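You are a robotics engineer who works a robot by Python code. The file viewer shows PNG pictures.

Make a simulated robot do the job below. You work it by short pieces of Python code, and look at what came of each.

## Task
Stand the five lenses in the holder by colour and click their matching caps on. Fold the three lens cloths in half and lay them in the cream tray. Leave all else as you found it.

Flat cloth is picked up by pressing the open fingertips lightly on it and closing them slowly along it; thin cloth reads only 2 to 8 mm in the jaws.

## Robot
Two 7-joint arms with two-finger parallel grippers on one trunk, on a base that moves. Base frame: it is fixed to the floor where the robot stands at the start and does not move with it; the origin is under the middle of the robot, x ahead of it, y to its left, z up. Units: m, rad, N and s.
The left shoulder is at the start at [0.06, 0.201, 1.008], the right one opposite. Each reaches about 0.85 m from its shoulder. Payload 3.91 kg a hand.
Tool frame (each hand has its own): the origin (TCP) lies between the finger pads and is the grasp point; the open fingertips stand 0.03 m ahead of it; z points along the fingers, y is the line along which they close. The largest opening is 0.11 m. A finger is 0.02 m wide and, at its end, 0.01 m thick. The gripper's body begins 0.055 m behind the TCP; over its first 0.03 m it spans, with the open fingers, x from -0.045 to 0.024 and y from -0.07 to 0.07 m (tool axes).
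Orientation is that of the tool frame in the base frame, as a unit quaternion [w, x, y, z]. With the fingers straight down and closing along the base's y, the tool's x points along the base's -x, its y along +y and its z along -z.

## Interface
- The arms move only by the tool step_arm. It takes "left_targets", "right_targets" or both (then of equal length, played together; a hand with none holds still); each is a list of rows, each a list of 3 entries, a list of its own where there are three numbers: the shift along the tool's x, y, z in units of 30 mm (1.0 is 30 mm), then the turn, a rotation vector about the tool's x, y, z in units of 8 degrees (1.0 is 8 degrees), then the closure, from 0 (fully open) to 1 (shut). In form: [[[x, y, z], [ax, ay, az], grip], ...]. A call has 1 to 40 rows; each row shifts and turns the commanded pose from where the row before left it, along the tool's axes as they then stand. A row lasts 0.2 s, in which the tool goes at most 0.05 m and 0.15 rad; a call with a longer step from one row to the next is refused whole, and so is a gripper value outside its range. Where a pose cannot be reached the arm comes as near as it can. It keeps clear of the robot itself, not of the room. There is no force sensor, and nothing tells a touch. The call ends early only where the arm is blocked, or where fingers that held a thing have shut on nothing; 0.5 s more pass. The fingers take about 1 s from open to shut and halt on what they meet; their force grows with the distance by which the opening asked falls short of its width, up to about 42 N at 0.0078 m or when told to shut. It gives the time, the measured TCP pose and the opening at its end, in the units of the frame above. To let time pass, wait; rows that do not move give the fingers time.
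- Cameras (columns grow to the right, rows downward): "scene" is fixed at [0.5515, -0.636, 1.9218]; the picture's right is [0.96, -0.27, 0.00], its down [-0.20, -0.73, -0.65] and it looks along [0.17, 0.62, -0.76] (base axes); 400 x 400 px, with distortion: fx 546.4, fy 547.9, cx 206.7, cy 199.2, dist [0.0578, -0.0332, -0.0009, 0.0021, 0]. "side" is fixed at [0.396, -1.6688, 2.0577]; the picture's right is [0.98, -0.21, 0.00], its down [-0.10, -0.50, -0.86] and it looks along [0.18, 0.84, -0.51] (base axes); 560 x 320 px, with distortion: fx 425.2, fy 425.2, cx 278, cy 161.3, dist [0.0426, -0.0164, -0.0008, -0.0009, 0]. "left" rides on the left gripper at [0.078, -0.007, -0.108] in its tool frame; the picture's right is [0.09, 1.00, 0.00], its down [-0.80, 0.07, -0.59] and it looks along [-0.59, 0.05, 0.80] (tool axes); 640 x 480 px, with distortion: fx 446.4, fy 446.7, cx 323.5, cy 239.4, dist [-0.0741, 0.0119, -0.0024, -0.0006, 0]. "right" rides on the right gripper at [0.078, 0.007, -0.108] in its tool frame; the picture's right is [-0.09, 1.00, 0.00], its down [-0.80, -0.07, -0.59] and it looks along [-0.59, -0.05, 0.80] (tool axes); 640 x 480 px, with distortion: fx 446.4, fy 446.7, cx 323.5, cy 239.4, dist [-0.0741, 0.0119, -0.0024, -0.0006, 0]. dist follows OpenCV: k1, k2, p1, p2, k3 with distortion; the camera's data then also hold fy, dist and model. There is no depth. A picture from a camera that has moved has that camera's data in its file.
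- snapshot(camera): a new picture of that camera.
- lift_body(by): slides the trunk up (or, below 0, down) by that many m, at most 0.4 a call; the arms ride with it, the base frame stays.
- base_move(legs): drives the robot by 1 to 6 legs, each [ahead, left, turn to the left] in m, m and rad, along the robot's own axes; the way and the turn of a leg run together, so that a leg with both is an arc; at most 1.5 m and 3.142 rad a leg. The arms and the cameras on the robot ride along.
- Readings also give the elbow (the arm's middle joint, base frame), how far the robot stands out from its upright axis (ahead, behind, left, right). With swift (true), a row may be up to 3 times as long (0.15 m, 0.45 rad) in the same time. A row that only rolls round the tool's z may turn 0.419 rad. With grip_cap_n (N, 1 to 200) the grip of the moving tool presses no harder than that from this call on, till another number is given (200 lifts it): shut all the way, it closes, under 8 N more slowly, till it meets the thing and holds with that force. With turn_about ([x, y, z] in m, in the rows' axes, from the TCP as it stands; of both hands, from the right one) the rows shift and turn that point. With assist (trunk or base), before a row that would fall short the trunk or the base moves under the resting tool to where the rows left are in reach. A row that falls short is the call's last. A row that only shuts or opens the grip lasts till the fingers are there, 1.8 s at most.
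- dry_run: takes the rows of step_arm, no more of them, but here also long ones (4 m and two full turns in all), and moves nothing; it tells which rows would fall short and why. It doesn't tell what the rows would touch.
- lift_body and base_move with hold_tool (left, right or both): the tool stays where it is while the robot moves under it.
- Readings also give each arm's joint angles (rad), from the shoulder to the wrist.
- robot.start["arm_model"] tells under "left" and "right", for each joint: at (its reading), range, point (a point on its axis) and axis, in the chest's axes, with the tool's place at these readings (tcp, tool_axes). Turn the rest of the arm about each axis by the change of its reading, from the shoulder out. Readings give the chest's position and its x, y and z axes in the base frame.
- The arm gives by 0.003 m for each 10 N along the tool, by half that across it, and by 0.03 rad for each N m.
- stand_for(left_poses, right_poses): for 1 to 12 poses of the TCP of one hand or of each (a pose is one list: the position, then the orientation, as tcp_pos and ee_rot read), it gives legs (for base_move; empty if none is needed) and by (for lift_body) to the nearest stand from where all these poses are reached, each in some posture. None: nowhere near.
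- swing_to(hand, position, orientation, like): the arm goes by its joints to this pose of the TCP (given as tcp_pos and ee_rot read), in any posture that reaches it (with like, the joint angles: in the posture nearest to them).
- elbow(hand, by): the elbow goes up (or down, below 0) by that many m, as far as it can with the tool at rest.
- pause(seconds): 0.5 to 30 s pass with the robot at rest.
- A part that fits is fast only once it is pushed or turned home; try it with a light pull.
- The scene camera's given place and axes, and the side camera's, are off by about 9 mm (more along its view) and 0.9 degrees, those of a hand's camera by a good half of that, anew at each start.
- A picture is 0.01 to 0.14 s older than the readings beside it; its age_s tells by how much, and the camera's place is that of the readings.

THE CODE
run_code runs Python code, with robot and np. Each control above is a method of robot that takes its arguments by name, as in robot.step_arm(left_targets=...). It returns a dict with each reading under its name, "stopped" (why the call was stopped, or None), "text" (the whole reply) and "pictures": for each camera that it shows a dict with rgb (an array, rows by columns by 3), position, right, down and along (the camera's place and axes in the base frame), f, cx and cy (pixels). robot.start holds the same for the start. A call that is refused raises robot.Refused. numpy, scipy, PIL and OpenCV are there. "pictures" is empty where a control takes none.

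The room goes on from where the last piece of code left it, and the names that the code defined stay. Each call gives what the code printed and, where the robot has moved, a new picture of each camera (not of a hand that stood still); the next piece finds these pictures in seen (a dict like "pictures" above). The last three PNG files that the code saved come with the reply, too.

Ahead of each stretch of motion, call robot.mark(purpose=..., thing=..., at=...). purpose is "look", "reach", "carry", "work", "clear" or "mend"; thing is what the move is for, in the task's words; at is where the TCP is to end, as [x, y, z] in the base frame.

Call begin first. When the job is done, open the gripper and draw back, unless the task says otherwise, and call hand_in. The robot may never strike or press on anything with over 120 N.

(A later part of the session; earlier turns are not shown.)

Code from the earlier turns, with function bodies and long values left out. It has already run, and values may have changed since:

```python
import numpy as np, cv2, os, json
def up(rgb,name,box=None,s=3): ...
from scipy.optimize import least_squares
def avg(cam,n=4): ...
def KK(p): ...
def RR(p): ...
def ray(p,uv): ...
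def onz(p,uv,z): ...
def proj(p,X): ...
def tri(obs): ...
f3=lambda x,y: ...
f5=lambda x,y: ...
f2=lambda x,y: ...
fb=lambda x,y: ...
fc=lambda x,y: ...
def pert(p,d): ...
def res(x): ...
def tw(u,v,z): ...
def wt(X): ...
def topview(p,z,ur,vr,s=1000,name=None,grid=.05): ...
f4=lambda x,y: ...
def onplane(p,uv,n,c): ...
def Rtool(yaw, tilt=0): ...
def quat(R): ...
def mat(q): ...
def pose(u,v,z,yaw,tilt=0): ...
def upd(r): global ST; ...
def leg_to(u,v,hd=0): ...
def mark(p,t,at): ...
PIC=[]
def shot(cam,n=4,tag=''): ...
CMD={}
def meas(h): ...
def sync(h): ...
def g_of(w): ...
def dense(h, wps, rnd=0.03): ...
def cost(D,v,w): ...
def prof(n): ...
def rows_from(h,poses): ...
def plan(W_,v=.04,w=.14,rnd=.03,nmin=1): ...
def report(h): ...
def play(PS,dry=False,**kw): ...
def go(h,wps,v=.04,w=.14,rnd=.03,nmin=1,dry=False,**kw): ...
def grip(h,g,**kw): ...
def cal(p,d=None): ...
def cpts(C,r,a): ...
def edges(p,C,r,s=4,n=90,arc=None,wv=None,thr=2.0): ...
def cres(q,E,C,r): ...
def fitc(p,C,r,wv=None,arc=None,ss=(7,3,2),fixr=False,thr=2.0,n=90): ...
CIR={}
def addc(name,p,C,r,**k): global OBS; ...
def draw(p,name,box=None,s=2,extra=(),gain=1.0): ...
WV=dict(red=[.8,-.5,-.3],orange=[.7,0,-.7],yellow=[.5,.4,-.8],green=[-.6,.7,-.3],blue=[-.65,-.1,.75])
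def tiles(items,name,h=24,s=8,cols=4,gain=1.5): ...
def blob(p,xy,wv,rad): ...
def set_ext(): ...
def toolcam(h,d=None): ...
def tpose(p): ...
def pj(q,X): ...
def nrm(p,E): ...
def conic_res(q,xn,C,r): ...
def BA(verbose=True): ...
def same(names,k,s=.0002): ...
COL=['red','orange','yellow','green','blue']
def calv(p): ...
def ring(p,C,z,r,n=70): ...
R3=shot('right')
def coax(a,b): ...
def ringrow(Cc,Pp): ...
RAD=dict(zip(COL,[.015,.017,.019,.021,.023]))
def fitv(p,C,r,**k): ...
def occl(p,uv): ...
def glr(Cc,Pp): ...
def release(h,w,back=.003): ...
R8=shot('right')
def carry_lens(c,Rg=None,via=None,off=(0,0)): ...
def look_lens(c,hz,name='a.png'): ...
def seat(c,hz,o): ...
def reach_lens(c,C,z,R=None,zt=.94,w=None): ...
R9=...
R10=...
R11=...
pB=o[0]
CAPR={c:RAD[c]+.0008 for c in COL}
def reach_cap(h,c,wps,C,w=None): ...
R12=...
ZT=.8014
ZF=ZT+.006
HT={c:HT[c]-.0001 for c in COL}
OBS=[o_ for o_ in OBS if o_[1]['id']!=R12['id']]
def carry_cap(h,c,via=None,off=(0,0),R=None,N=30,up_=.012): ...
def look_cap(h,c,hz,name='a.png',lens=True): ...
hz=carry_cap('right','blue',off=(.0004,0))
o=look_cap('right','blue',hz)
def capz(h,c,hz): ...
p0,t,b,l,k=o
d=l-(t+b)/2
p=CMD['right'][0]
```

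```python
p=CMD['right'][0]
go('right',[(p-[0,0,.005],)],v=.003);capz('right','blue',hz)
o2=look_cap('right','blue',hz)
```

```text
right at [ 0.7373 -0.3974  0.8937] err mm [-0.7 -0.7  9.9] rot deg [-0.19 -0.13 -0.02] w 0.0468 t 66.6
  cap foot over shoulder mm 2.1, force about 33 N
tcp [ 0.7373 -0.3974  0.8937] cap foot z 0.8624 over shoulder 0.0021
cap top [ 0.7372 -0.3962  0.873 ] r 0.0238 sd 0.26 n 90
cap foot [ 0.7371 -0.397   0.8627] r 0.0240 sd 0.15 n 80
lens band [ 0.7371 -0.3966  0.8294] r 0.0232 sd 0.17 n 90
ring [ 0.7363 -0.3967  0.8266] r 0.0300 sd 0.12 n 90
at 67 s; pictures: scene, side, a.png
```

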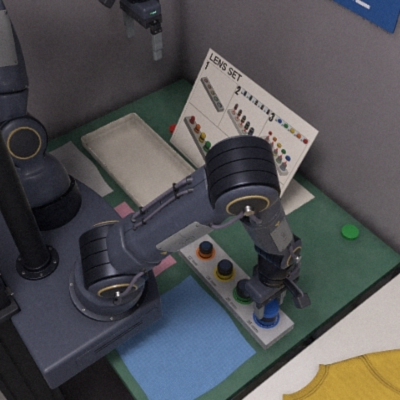

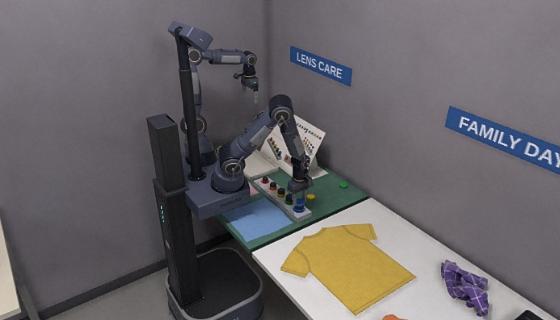

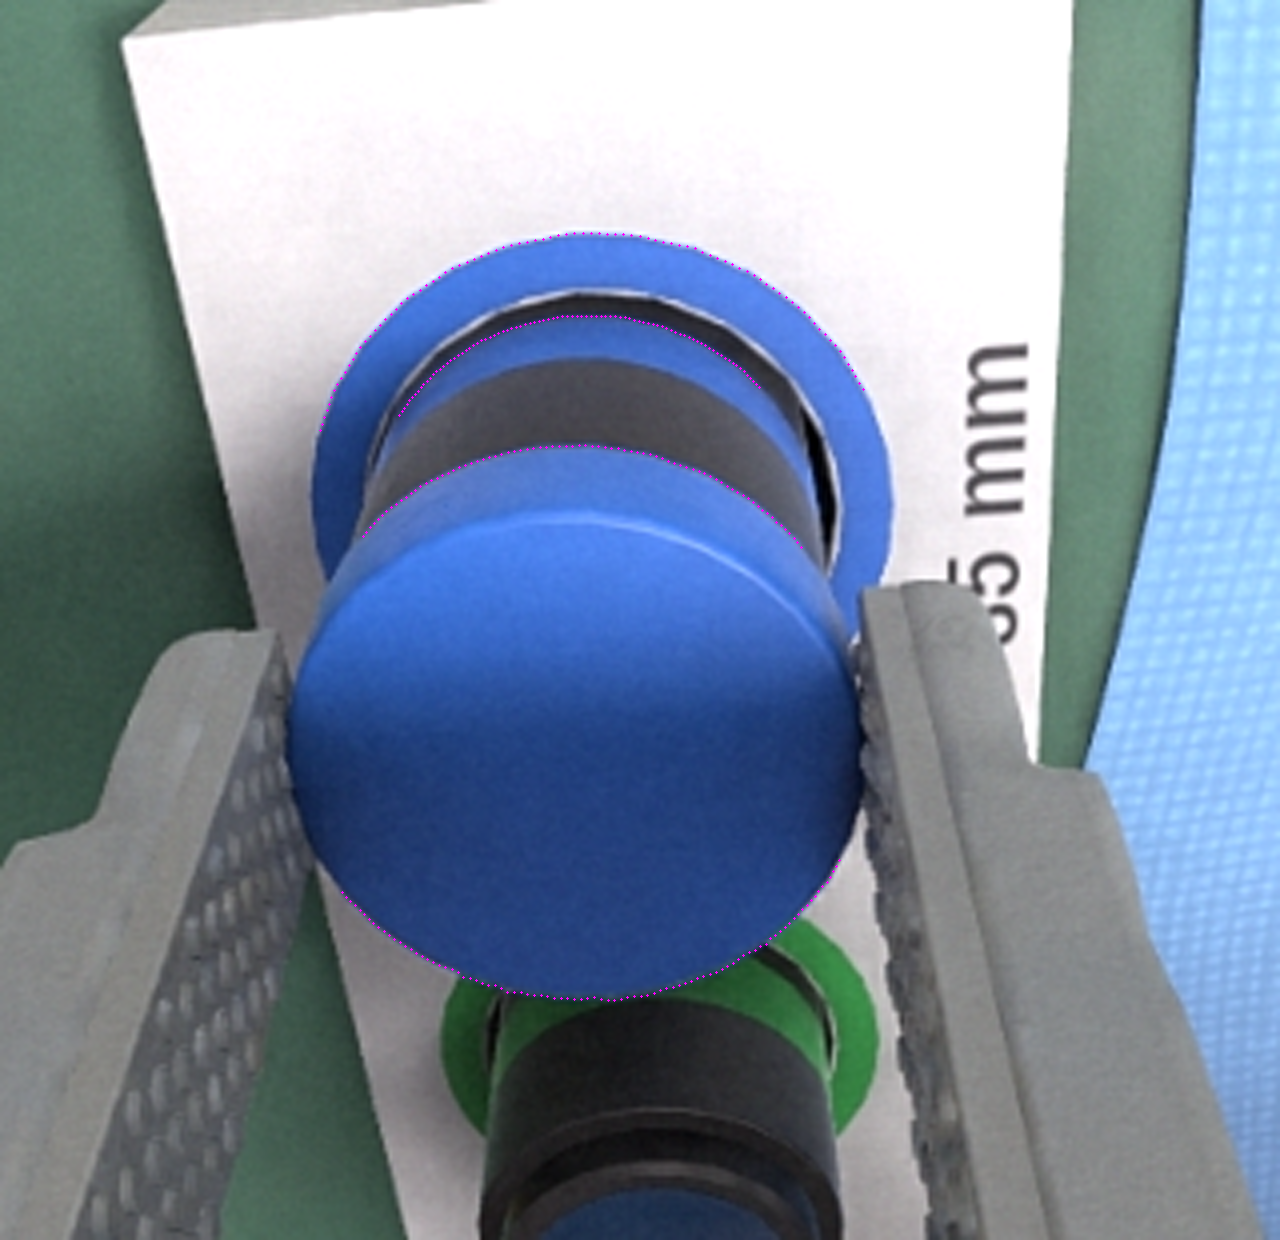

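```python
C=CIR['gl_blue'];q=R11
ex=[ring(q,C,C[2]-dz,r_,n) for dz,r_,n in[(.0004,.019,60),(.0015,.020,60),(.0064,.020,100),(.0064,.0225,100),(.0084,.023,30)]]
draw(q,'a.png',(220,170,390,310),8,gain=3,extra=ex)
C=CIR['gl_yellow'];q=R9
ex=[ring(q,C,C[2]-dz,r_,n) for dz,r_,n in[(.0004,.015,60),(.0015,.016,60),(.0064,.016,100),(.0064,.0185,100),(.0084,.019,30)]]
draw(q,'b.png',(0,250,120,370),9,gain=3,extra=ex)
```

```text
at 67 s; pictures: a.png, b.png
```

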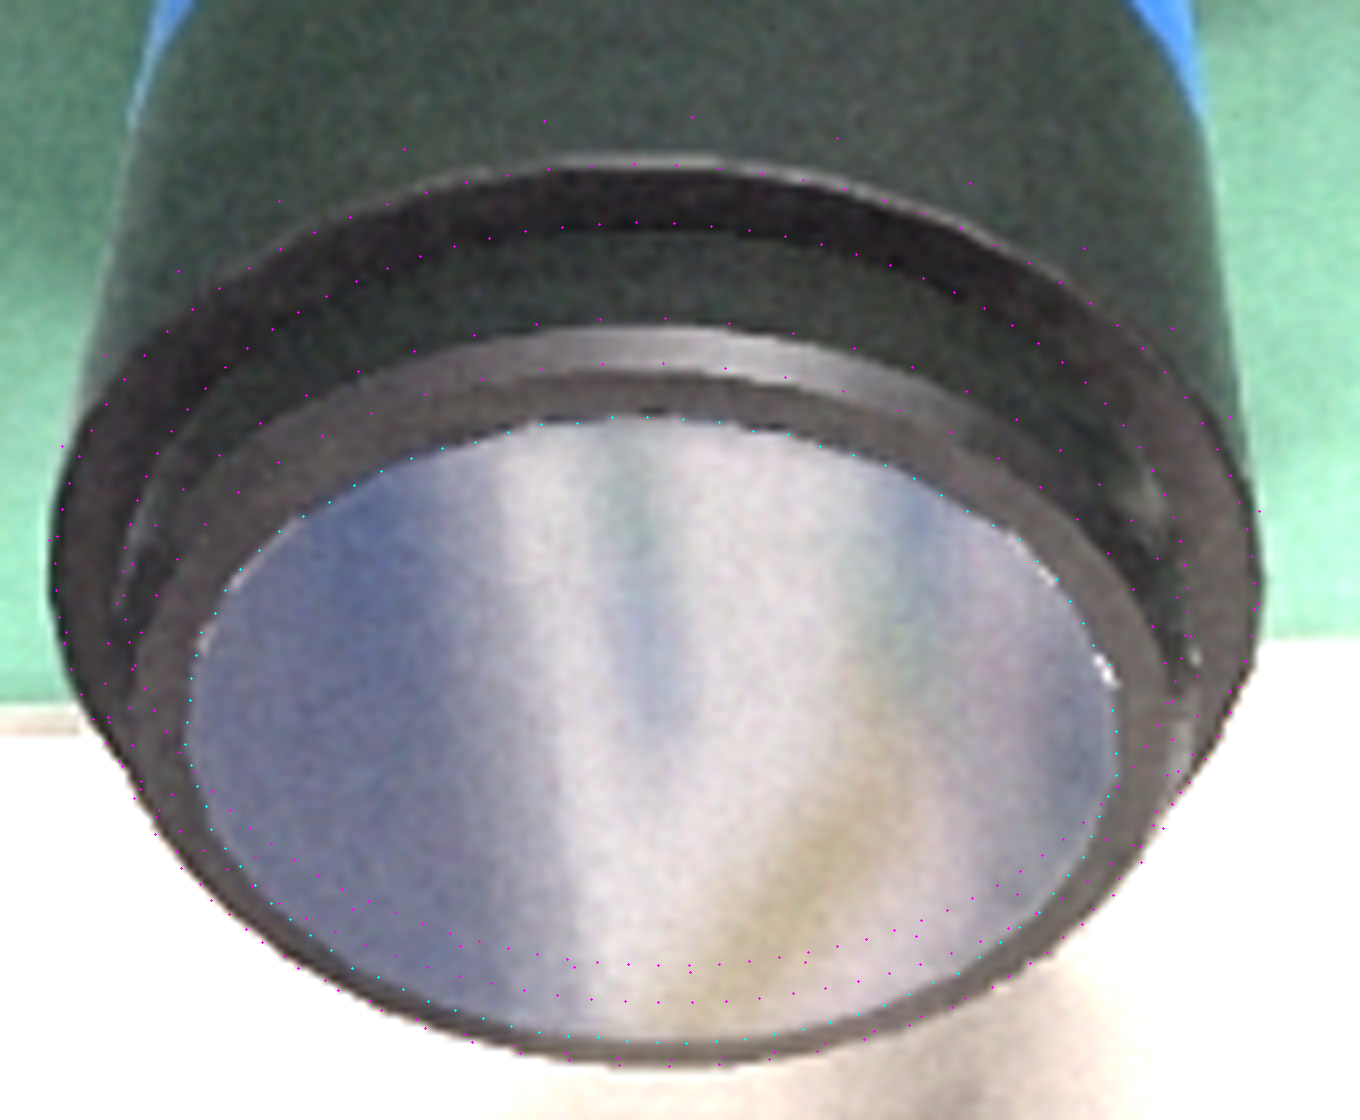

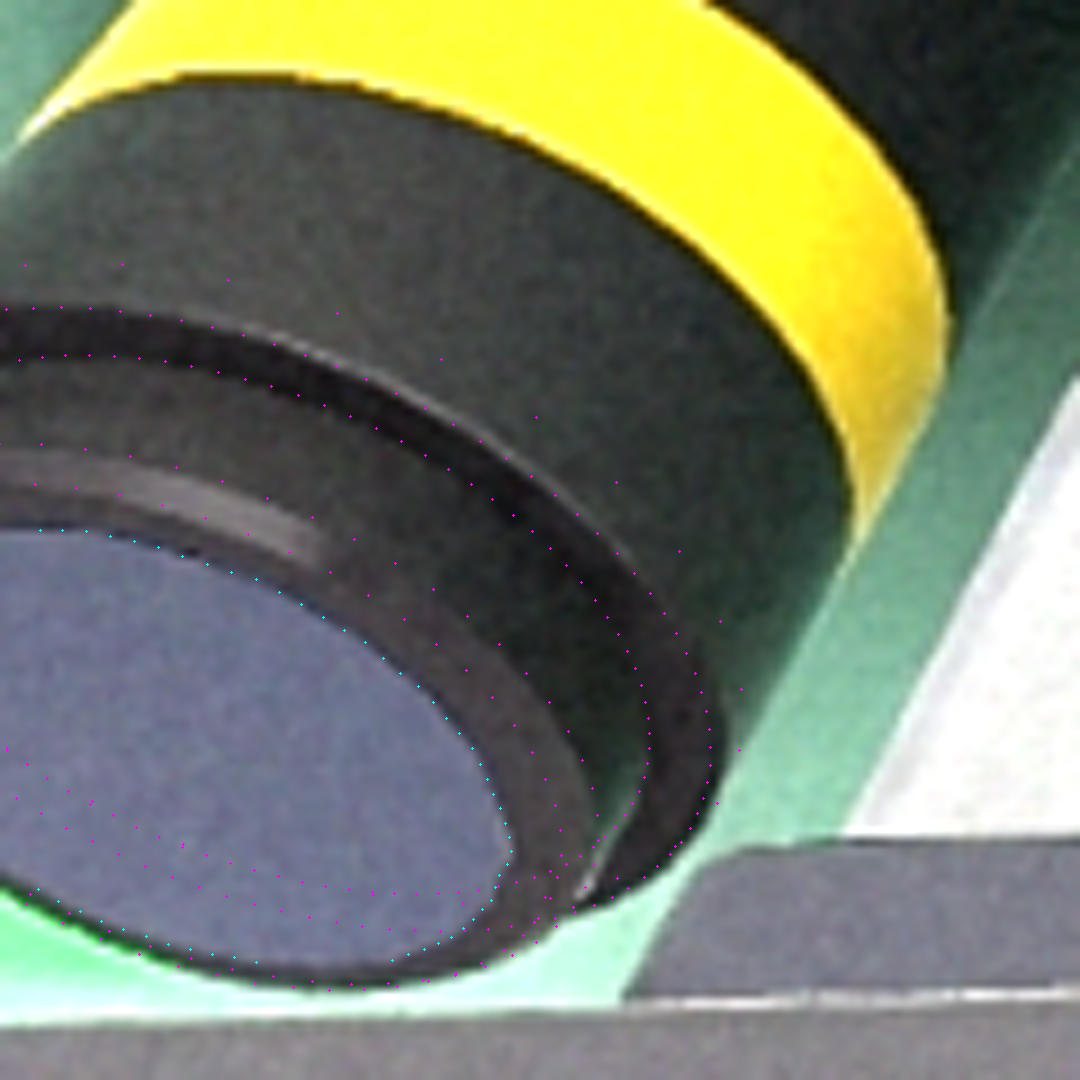

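```python
def capz(h,c,hz): 
    z=meas(h)[0][2]-hz-(ZF+HT[c]-.0066);f=(meas(h)[0][2]-CMD[h][0][2])/.0003
    print('  cap foot over shoulder mm %.1f, force about %.0f N'%(z*1e3,f));return z,f
p=CMD['right'][0]
go('right',[(p-[0,0,.004],)],v=.003,grip_cap_n=40);capz('right','blue',hz)
o2=look_cap('right','blue',hz)
```

```text
right at [ 0.7373 -0.397   0.89  ] err mm [-0.6 -0.3 10.2] rot deg [-0.54 -0.22  0.14] w 0.0465 t 67.6
  cap foot over shoulder mm -2.7, force about 34 N
tcp [ 0.7373 -0.397   0.8901] cap foot z 0.8588 over shoulder -0.0015
cap top [ 0.7377 -0.3926  0.8694] r 0.0238 sd 0.30 n 89
cap foot [ 0.7397 -0.3899  0.8591] r 0.0240 sd 0.35 n 46
lens band [ 0.7371 -0.3966  0.8294] r 0.0232 sd 0.15 n 90
ring [ 0.7364 -0.3967  0.8266] r 0.0300 sd 0.11 n 90
at 68 s; pictures: scene, right, side, a.png
```

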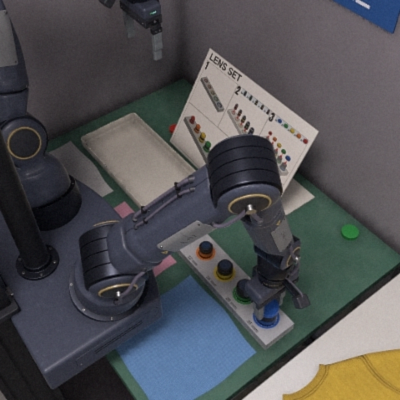

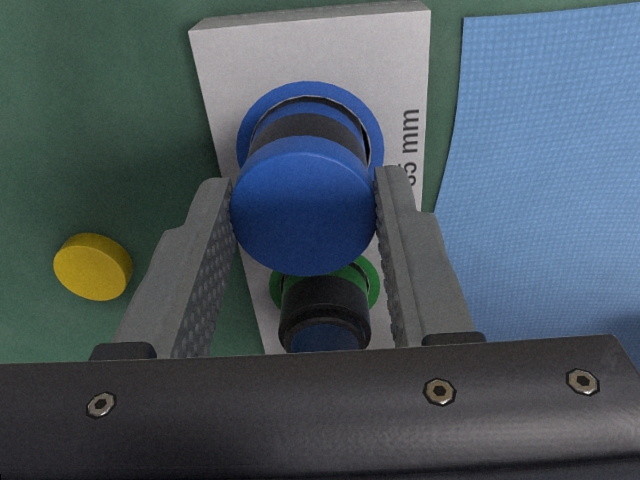

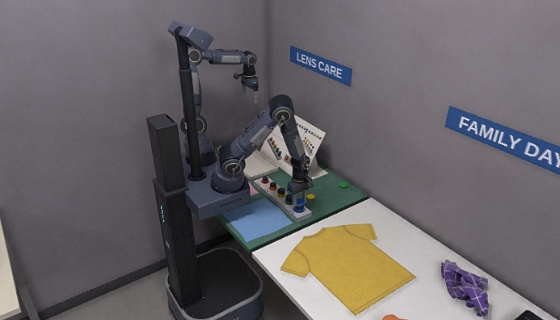

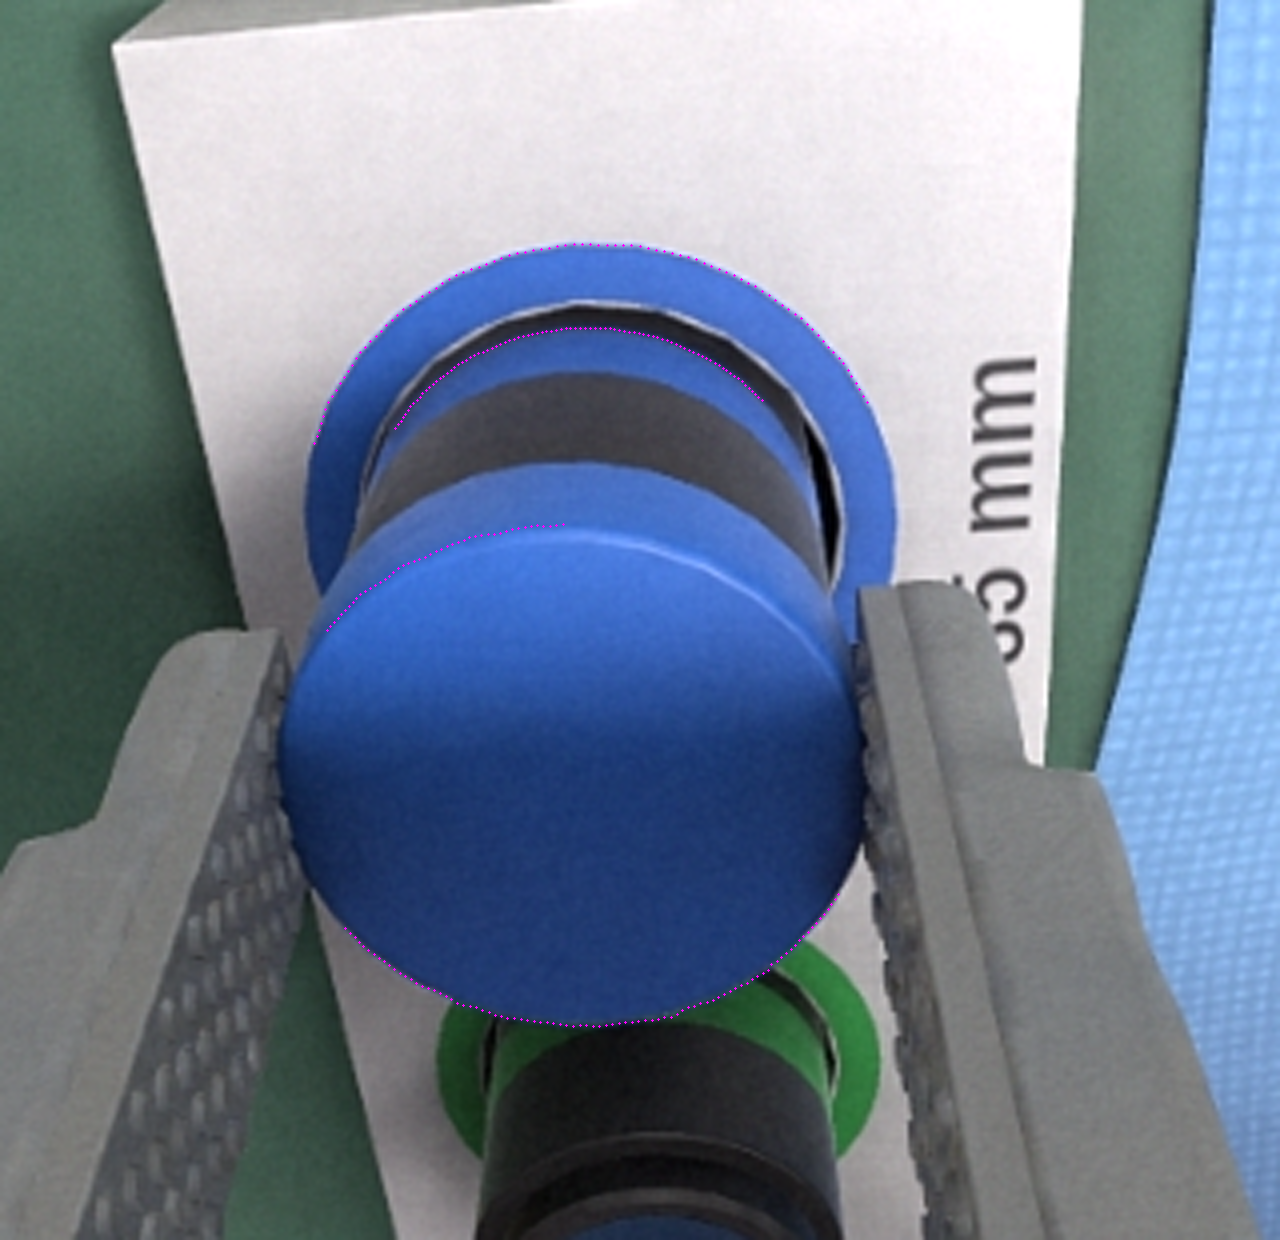

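```python
def fitz(p,xy,z,r,wv,arc):
    q=calv(p);q['cam']='x'+p['cam']
    for s in(7,3,2):
        E=edges(q,[xy[0],xy[1],z],r,s,60,arc,wv,1.0)
        so=least_squares(lambda x:cres(q,E,np.r_[xy[:2],x[0]],r),[z],loss='cauchy',f_scale=.7,x_scale=1e-3);z=so.x[0]
    return z,E
def capheight(p,c,z0=None):
    h=p['cam'];a0=0 if h=='right' else 180;S_=lambda a,b:(a+a0,b+a0);C=CIR['ring_'+c];sh=ZF+HT[c]-.0064
    k=fitv(p,C[:3],C[3],wv=WV[c],arc=S_(215,325),fixr=True)[0]
    l=fitv(p,[k[0],k[1],ZF+.022],RAD[c]+.0002,wv=WV[c],arc=S_(225,315),fixr=True,ss=(4,2,2))[0]
    z0=sh+.001 if z0 is None else z0
    zt,E1=fitz(p,l,z0+.0106,CAPR[c],None,S_(40,140));zb,E2=fitz(p,l,z0,CAPR[c]+.0002,WV[c],S_(230,310))
    print(p['id'],'lens-ring mm',np.round(wt(l-k)[:2]*1e3,2),'top over shoulder %.1f, foot %.1f'%((zt-sh)*1e3,(zb-sh)*1e3));return E1,E2
for q in PIC[-3:]: capheight(q,'blue')
# cap lying on the table, for reference
t=fitv(R12,CIR['cap_blue'][:3],.0238,arc=(25,155),fixr=True)[0]
print('table ref foot',fitz(R12,t,ZT,.024,WV['blue'],(230,310))[0]-ZT,'top',t[2]-ZT)
```

```text
18 lens-ring mm [ 0.64 -0.02] top over shoulder 13.6, foot 2.4
19 lens-ring mm [0.72 0.05] top over shoulder 12.0, foot 0.2
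20 lens-ring mm [0.74 0.08] top over shoulder 12.2, foot 0.3
table ref foot -0.00011999040430799024 top 0.010580921173909075
at 68 s; pictures: none, as the robot has not moved
```

```python
p=CMD['right'][0]
go('right',[(p-[0,0,.0045],)],v=.003,grip_cap_n=45);capz('right','blue',hz)
q=shot('right');E=capheight(q,'blue');draw(q,'a.png',(160,20,480,330),4,gain=1.5,extra=E)
```

```text
right at [ 0.7373 -0.3965  0.8858] err mm [-0.6  0.1 10.5] rot deg [-0.54 -0.22  0.14] w 0.0465 t 68.5
  cap foot over shoulder mm -6.9, force about 35 N
21 lens-ring mm [0.75 0.04] top over shoulder 11.8, foot 0.2
at 68 s; pictures: scene, right, side, a.png
```

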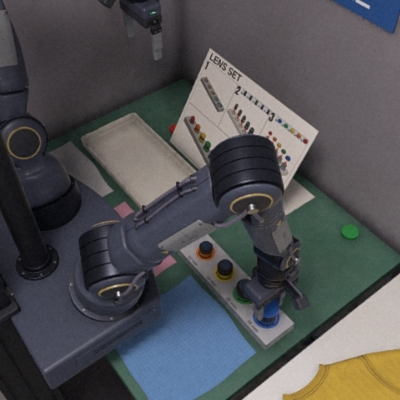

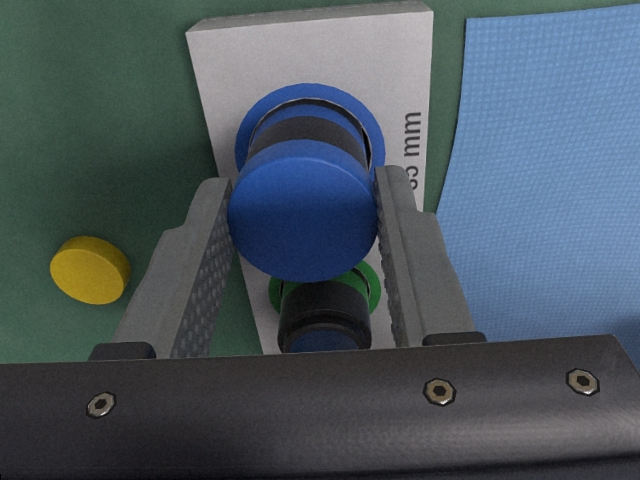

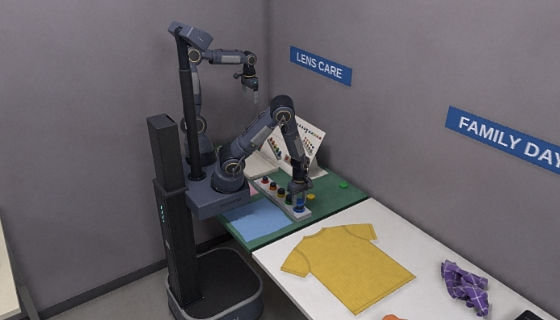

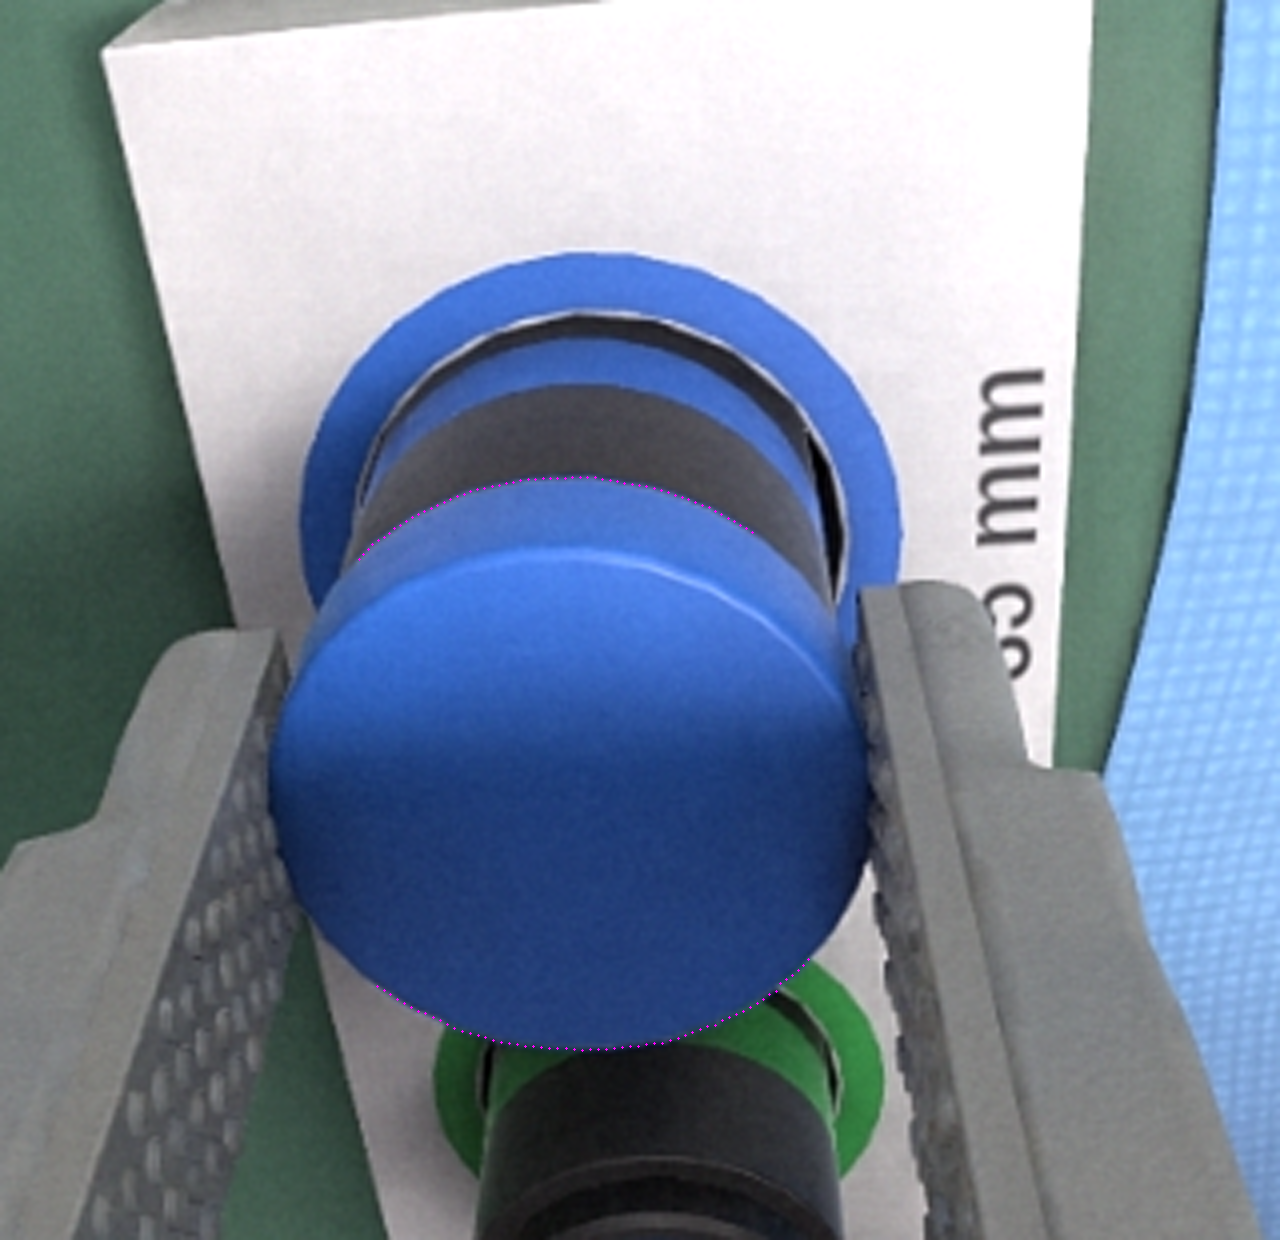

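```python
p=CMD['right'][0];m0=meas('right')[0]
mark('work','blue cap',m0+[0,0,.005])
go('right',[(p+[0,0,.0155],)],v=.008)
def lenslift(q,c):
    h=q['cam'];a0=0 if h=='right' else 180;S_=lambda a,b:(a+a0,b+a0);C=CIR['ring_'+c]
    k=fitv(q,C[:3],C[3],wv=WV[c],arc=S_(215,325),fixr=True)[0]
    z,E=fitz(q,k,ZF+.024,RAD[c]+.0002,WV[c],S_(230,310));print('lens lifted by mm %.1f'%((z-ZF-.022)*1e3));return E
q=shot('right');E=lenslift(q,'blue');draw(q,'a.png',(160,20,480,330),4,gain=1.5,extra=[E])
```

```text
right at [ 0.7371 -0.3968  0.8906] err mm [-0.8 -0.1 -0.2] rot deg [-0.1  -0.06 -0.02] w 0.0462 t 69.3
lens lifted by mm 5.5
at 69 s; pictures: scene, right, side, a.png
```

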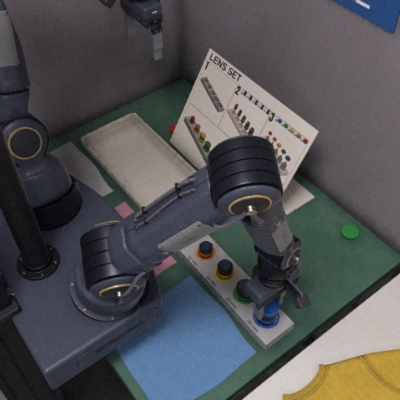

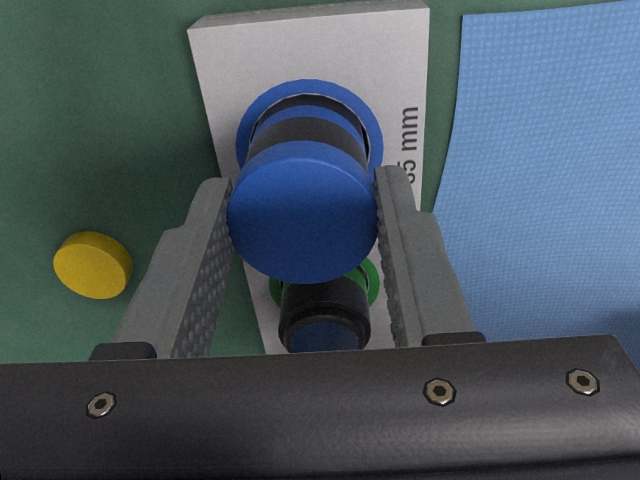

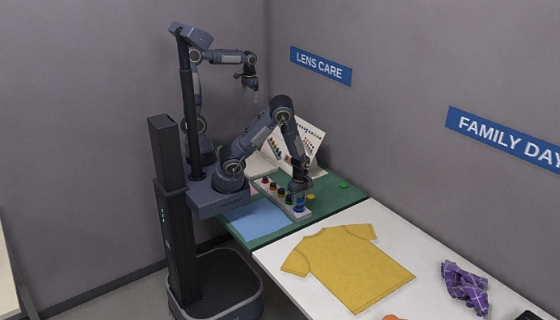

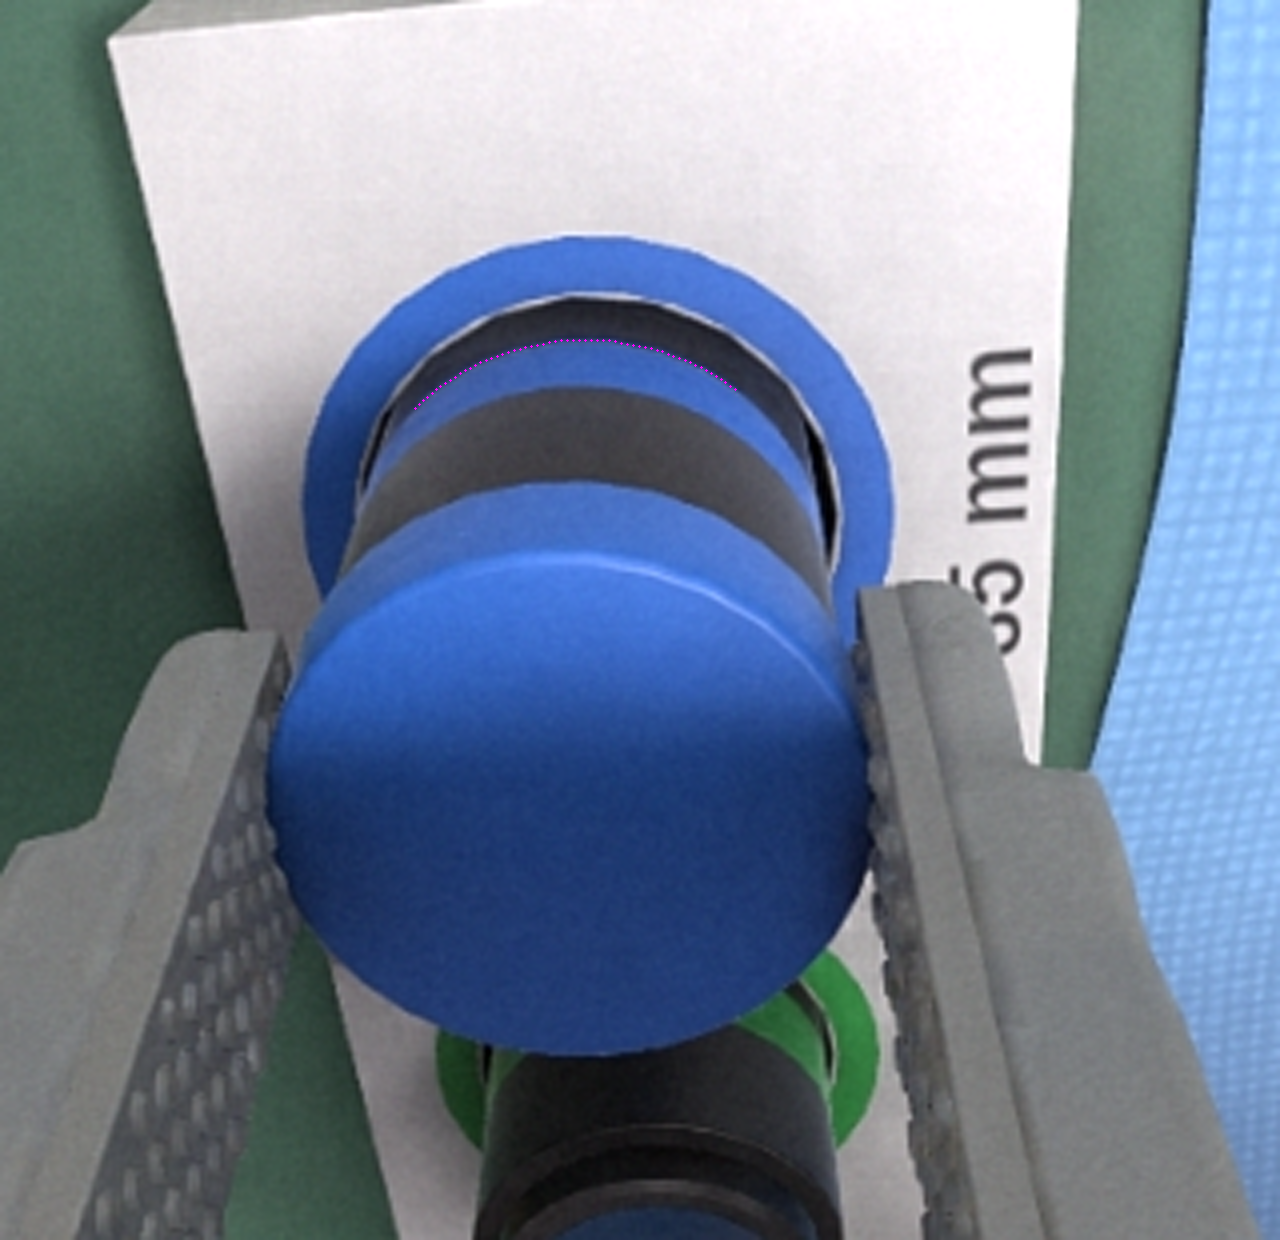

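```python
p=CMD['right'][0]
go('right',[(p-[0,0,.0062],)],v=.008)
mark('clear','blue cap',p+[0,0,.04]);release('right',.064,.001)
C=CIR['cap_yellow'];p=CMD['right'][0]
R13=reach_cap('right','yellow',[([p[0],p[1],.93],),([C[0],C[1],.92],Rtool(90),g_of(.058)),([C[0],C[1]+.0003,.8328],)],C)
OBS=OBS[:-1]
```

```text
right at [ 0.737  -0.3973  0.8854] err mm [-0.9 -0.6  0.8] rot deg [-0.19 -0.13 -0.02] w 0.0465 t 69.8
right at [ 0.7374 -0.3967  0.8857] err mm [-0.5 -0.   0.1] rot deg [-0.19 -0.13  0.14] w 0.0645 t 71.1
right at [ 0.8653 -0.3291  0.8332] err mm [-0.3 -0.9  0.4] rot deg [ 0.06 -0.1  -0.02] w 0.0583 t 73.5
cap_yellow 23 [ 0.8658 -0.3277  0.811 ] r 0.0200 n 89 sd 0.17
tcp [ 0.8654 -0.3291  0.8332]
at 74 s; pictures: scene, right, side, a.png
```

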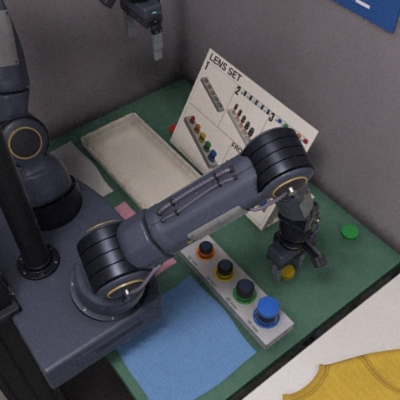

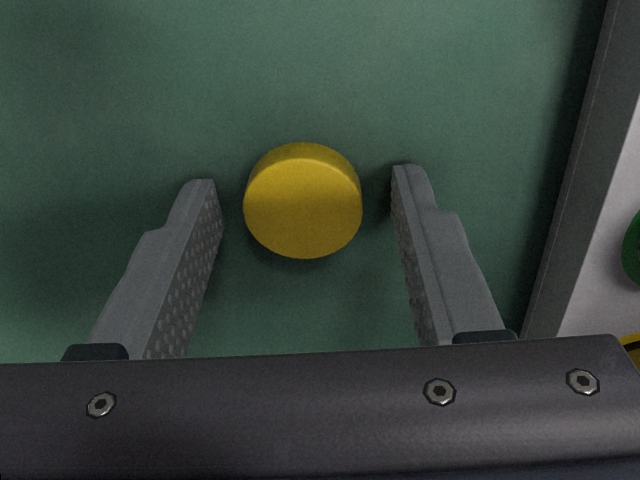

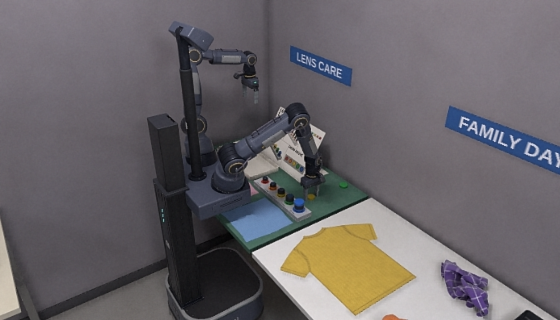

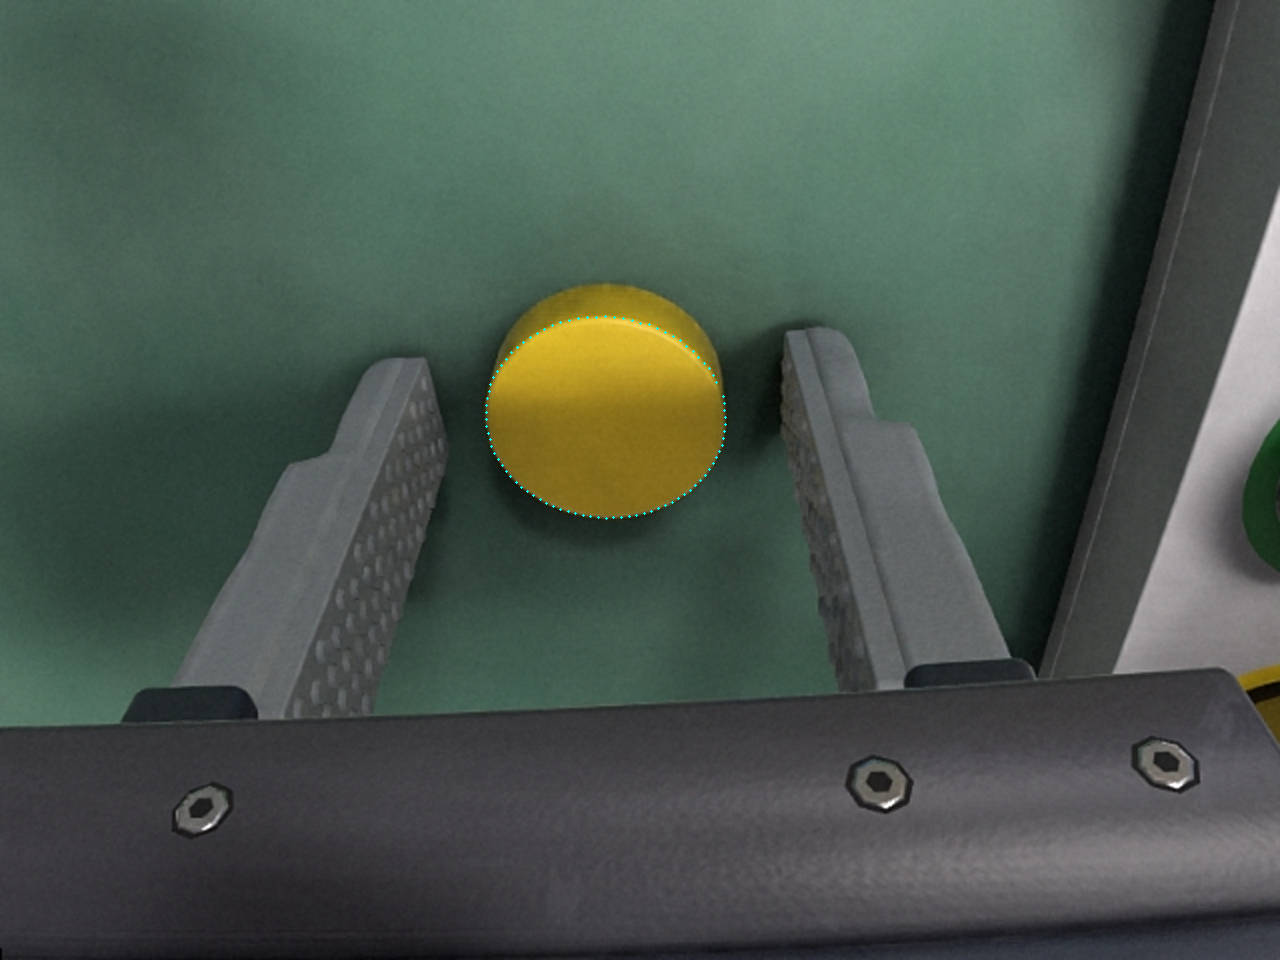

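```python
hz=carry_cap('right','yellow',off=(.0006,-.0008),N=42,up_=.008)
o=look_cap('right','yellow',hz)
up(PIC[-1]['rgb']*1.3,'b.png',None,2) if False else None
```

```text
right at [ 0.8656 -0.329   0.833 ] err mm [ 0.  -0.8  0.2] rot deg [ 0.1   0.06 -0.02] w 0.0387 t 74.5
right at [ 0.7363 -0.2499  0.8996] err mm [-0.7 -0.2  0. ] rot deg [ 0.1   0.06 -0.02] w 0.0387 t 76.6
tcp [ 0.7364 -0.25    0.8996] cap foot z 0.868 over shoulder 0.0157
cap top [ 0.7362 -0.2494  0.8786] r 0.0198 sd 0.19 n 88
cap foot [ 0.736  -0.25    0.8683] r 0.0200 sd 0.17 n 90
lens band [ 0.7365 -0.2495  0.8294] r 0.0192 sd 0.10 n 90
ring [ 0.7364 -0.2491  0.8265] r 0.0260 sd 0.10 n 90
at 77 s; pictures: scene, right, side, a.png
```

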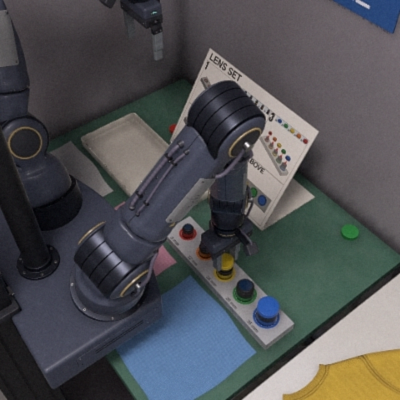

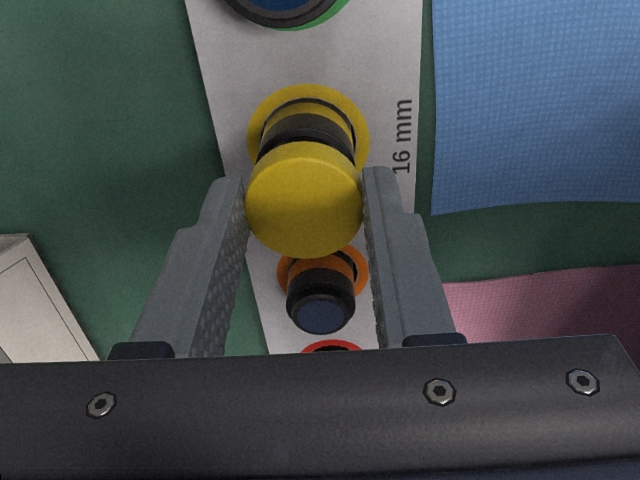

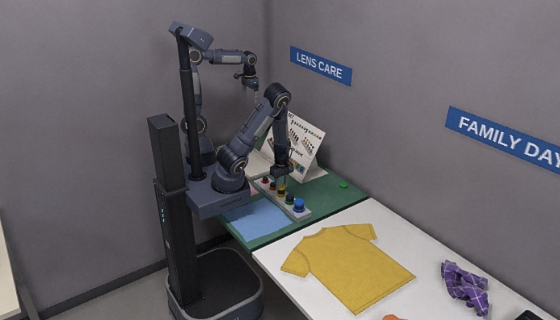

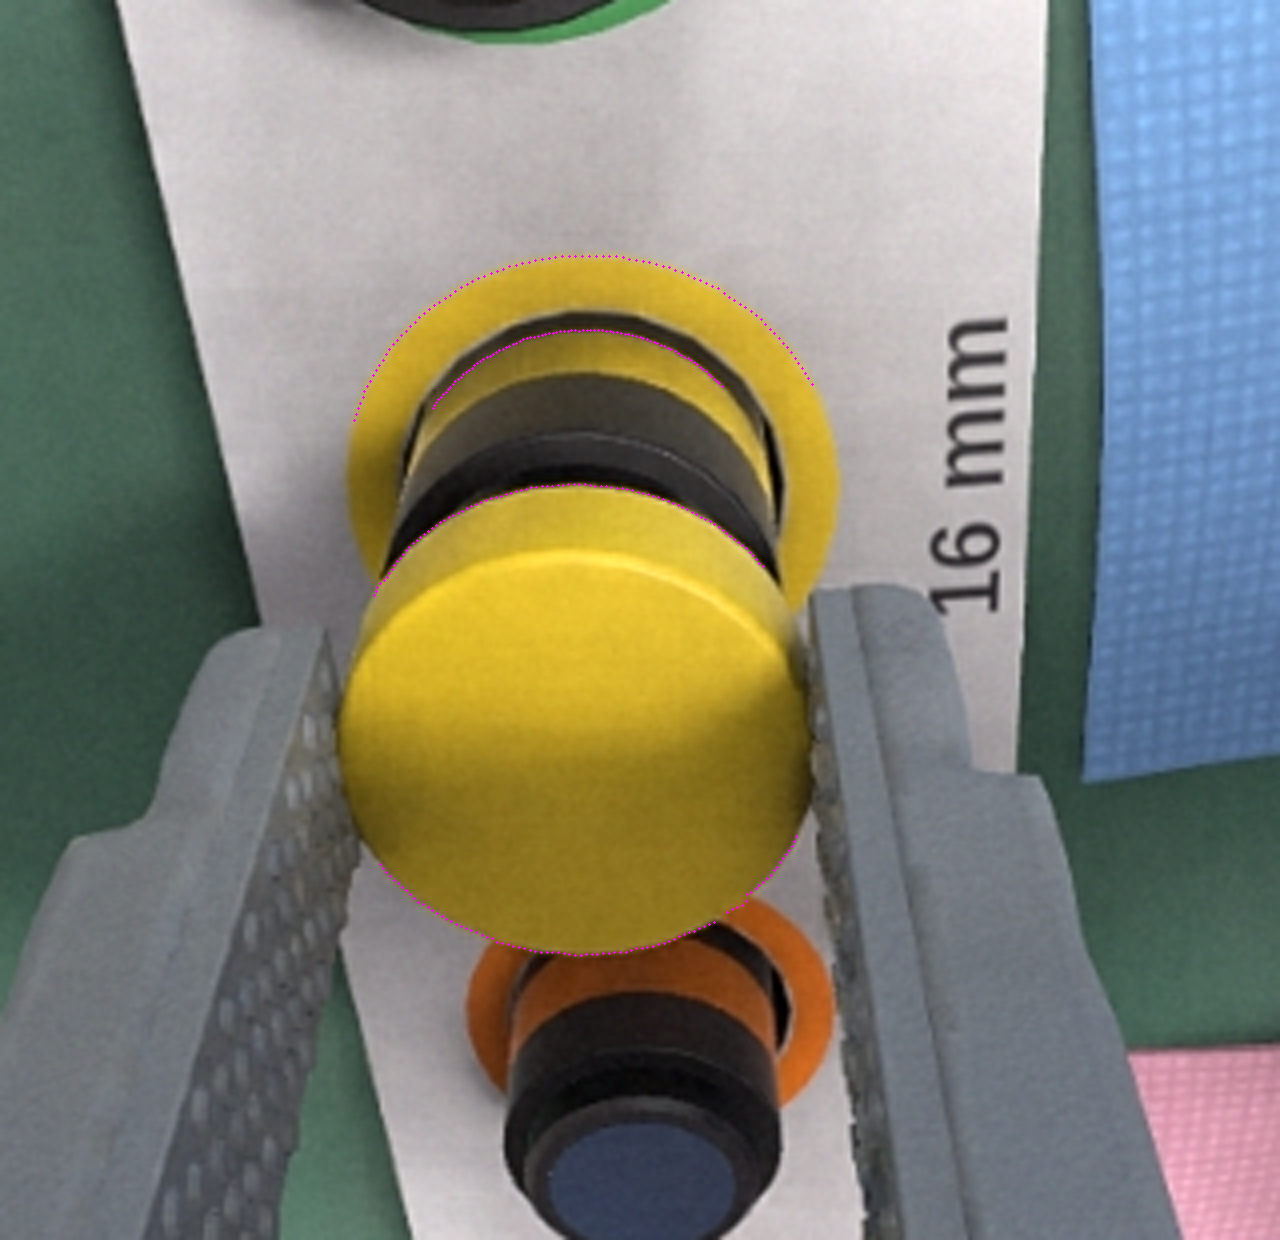

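```python
def capz(h,c,hz): 
    z=meas(h)[0][2]-hz-(ZF+HT[c]-.0064);f=(meas(h)[0][2]-CMD[h][0][2])/.0003
    print('  cap foot over shoulder mm %.1f, force about %.0f N'%(z*1e3,f));return z,f
def set_cap(h,c,hz,o,over):
    p0,t,b,l,k=o;d=l-(t+b)/2;d[2]=0;p=CMD[h][0];gap=tpose(p0)[0][2]-hz-(ZF+HT[c]-.0064)
    mark('work',c+' cap',p+d-[0,0,gap-.001])
    go(h,[(p+d-[0,0,.003],),(p+d-[0,0,gap+over],)],v=.007,rnd=.002);return capz(h,c,hz)
set_cap('right','yellow',hz,o,.002)
q=shot('right');capheight(q,'yellow',ZF+HT['yellow']-.004)
go('right',[(CMD['right'][0]-[0,0,.0035],)],v=.003);capz('right','yellow',hz)
q=shot('right');capheight(q,'yellow')
go('right',[(CMD['right'][0]-[0,0,.0035],)],v=.003);capz('right','yellow',hz)
q=shot('right');E=capheight(q,'yellow');draw(q,'a.png',(160,20,480,330),4,gain=1.5,extra=E)
```

```text
right at [ 0.7369 -0.2498  0.8878] err mm [-0.5 -0.4  4.6] rot deg [ 0.16 -0.03 -0.02] w 0.0387 t 77.7
  cap foot over shoulder mm 2.6, force about 15 N
25 lens-ring mm [ 0.31 -0.09] top over shoulder 13.0, foot 1.5
right at [ 0.7368 -0.25    0.8868] err mm [-0.6 -0.6  7.1] rot deg [ 0.16 -0.03 -0.02] w 0.0387 t 78.3
  cap foot over shoulder mm 1.6, force about 24 N
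26 lens-ring mm [ 0.27 -0.37] top over shoulder 12.1, foot 0.5
right at [ 0.7367 -0.2496  0.8853] err mm [-0.7 -0.2  9.1] rot deg [-0.19 -0.13 -0.02] w 0.0391 t 79.0
  cap foot over shoulder mm 0.1, force about 30 N
27 lens-ring mm [ 0.3  -0.38] top over shoulder 12.0, foot 0.4
at 79 s; pictures: scene, right, side, a.png
```

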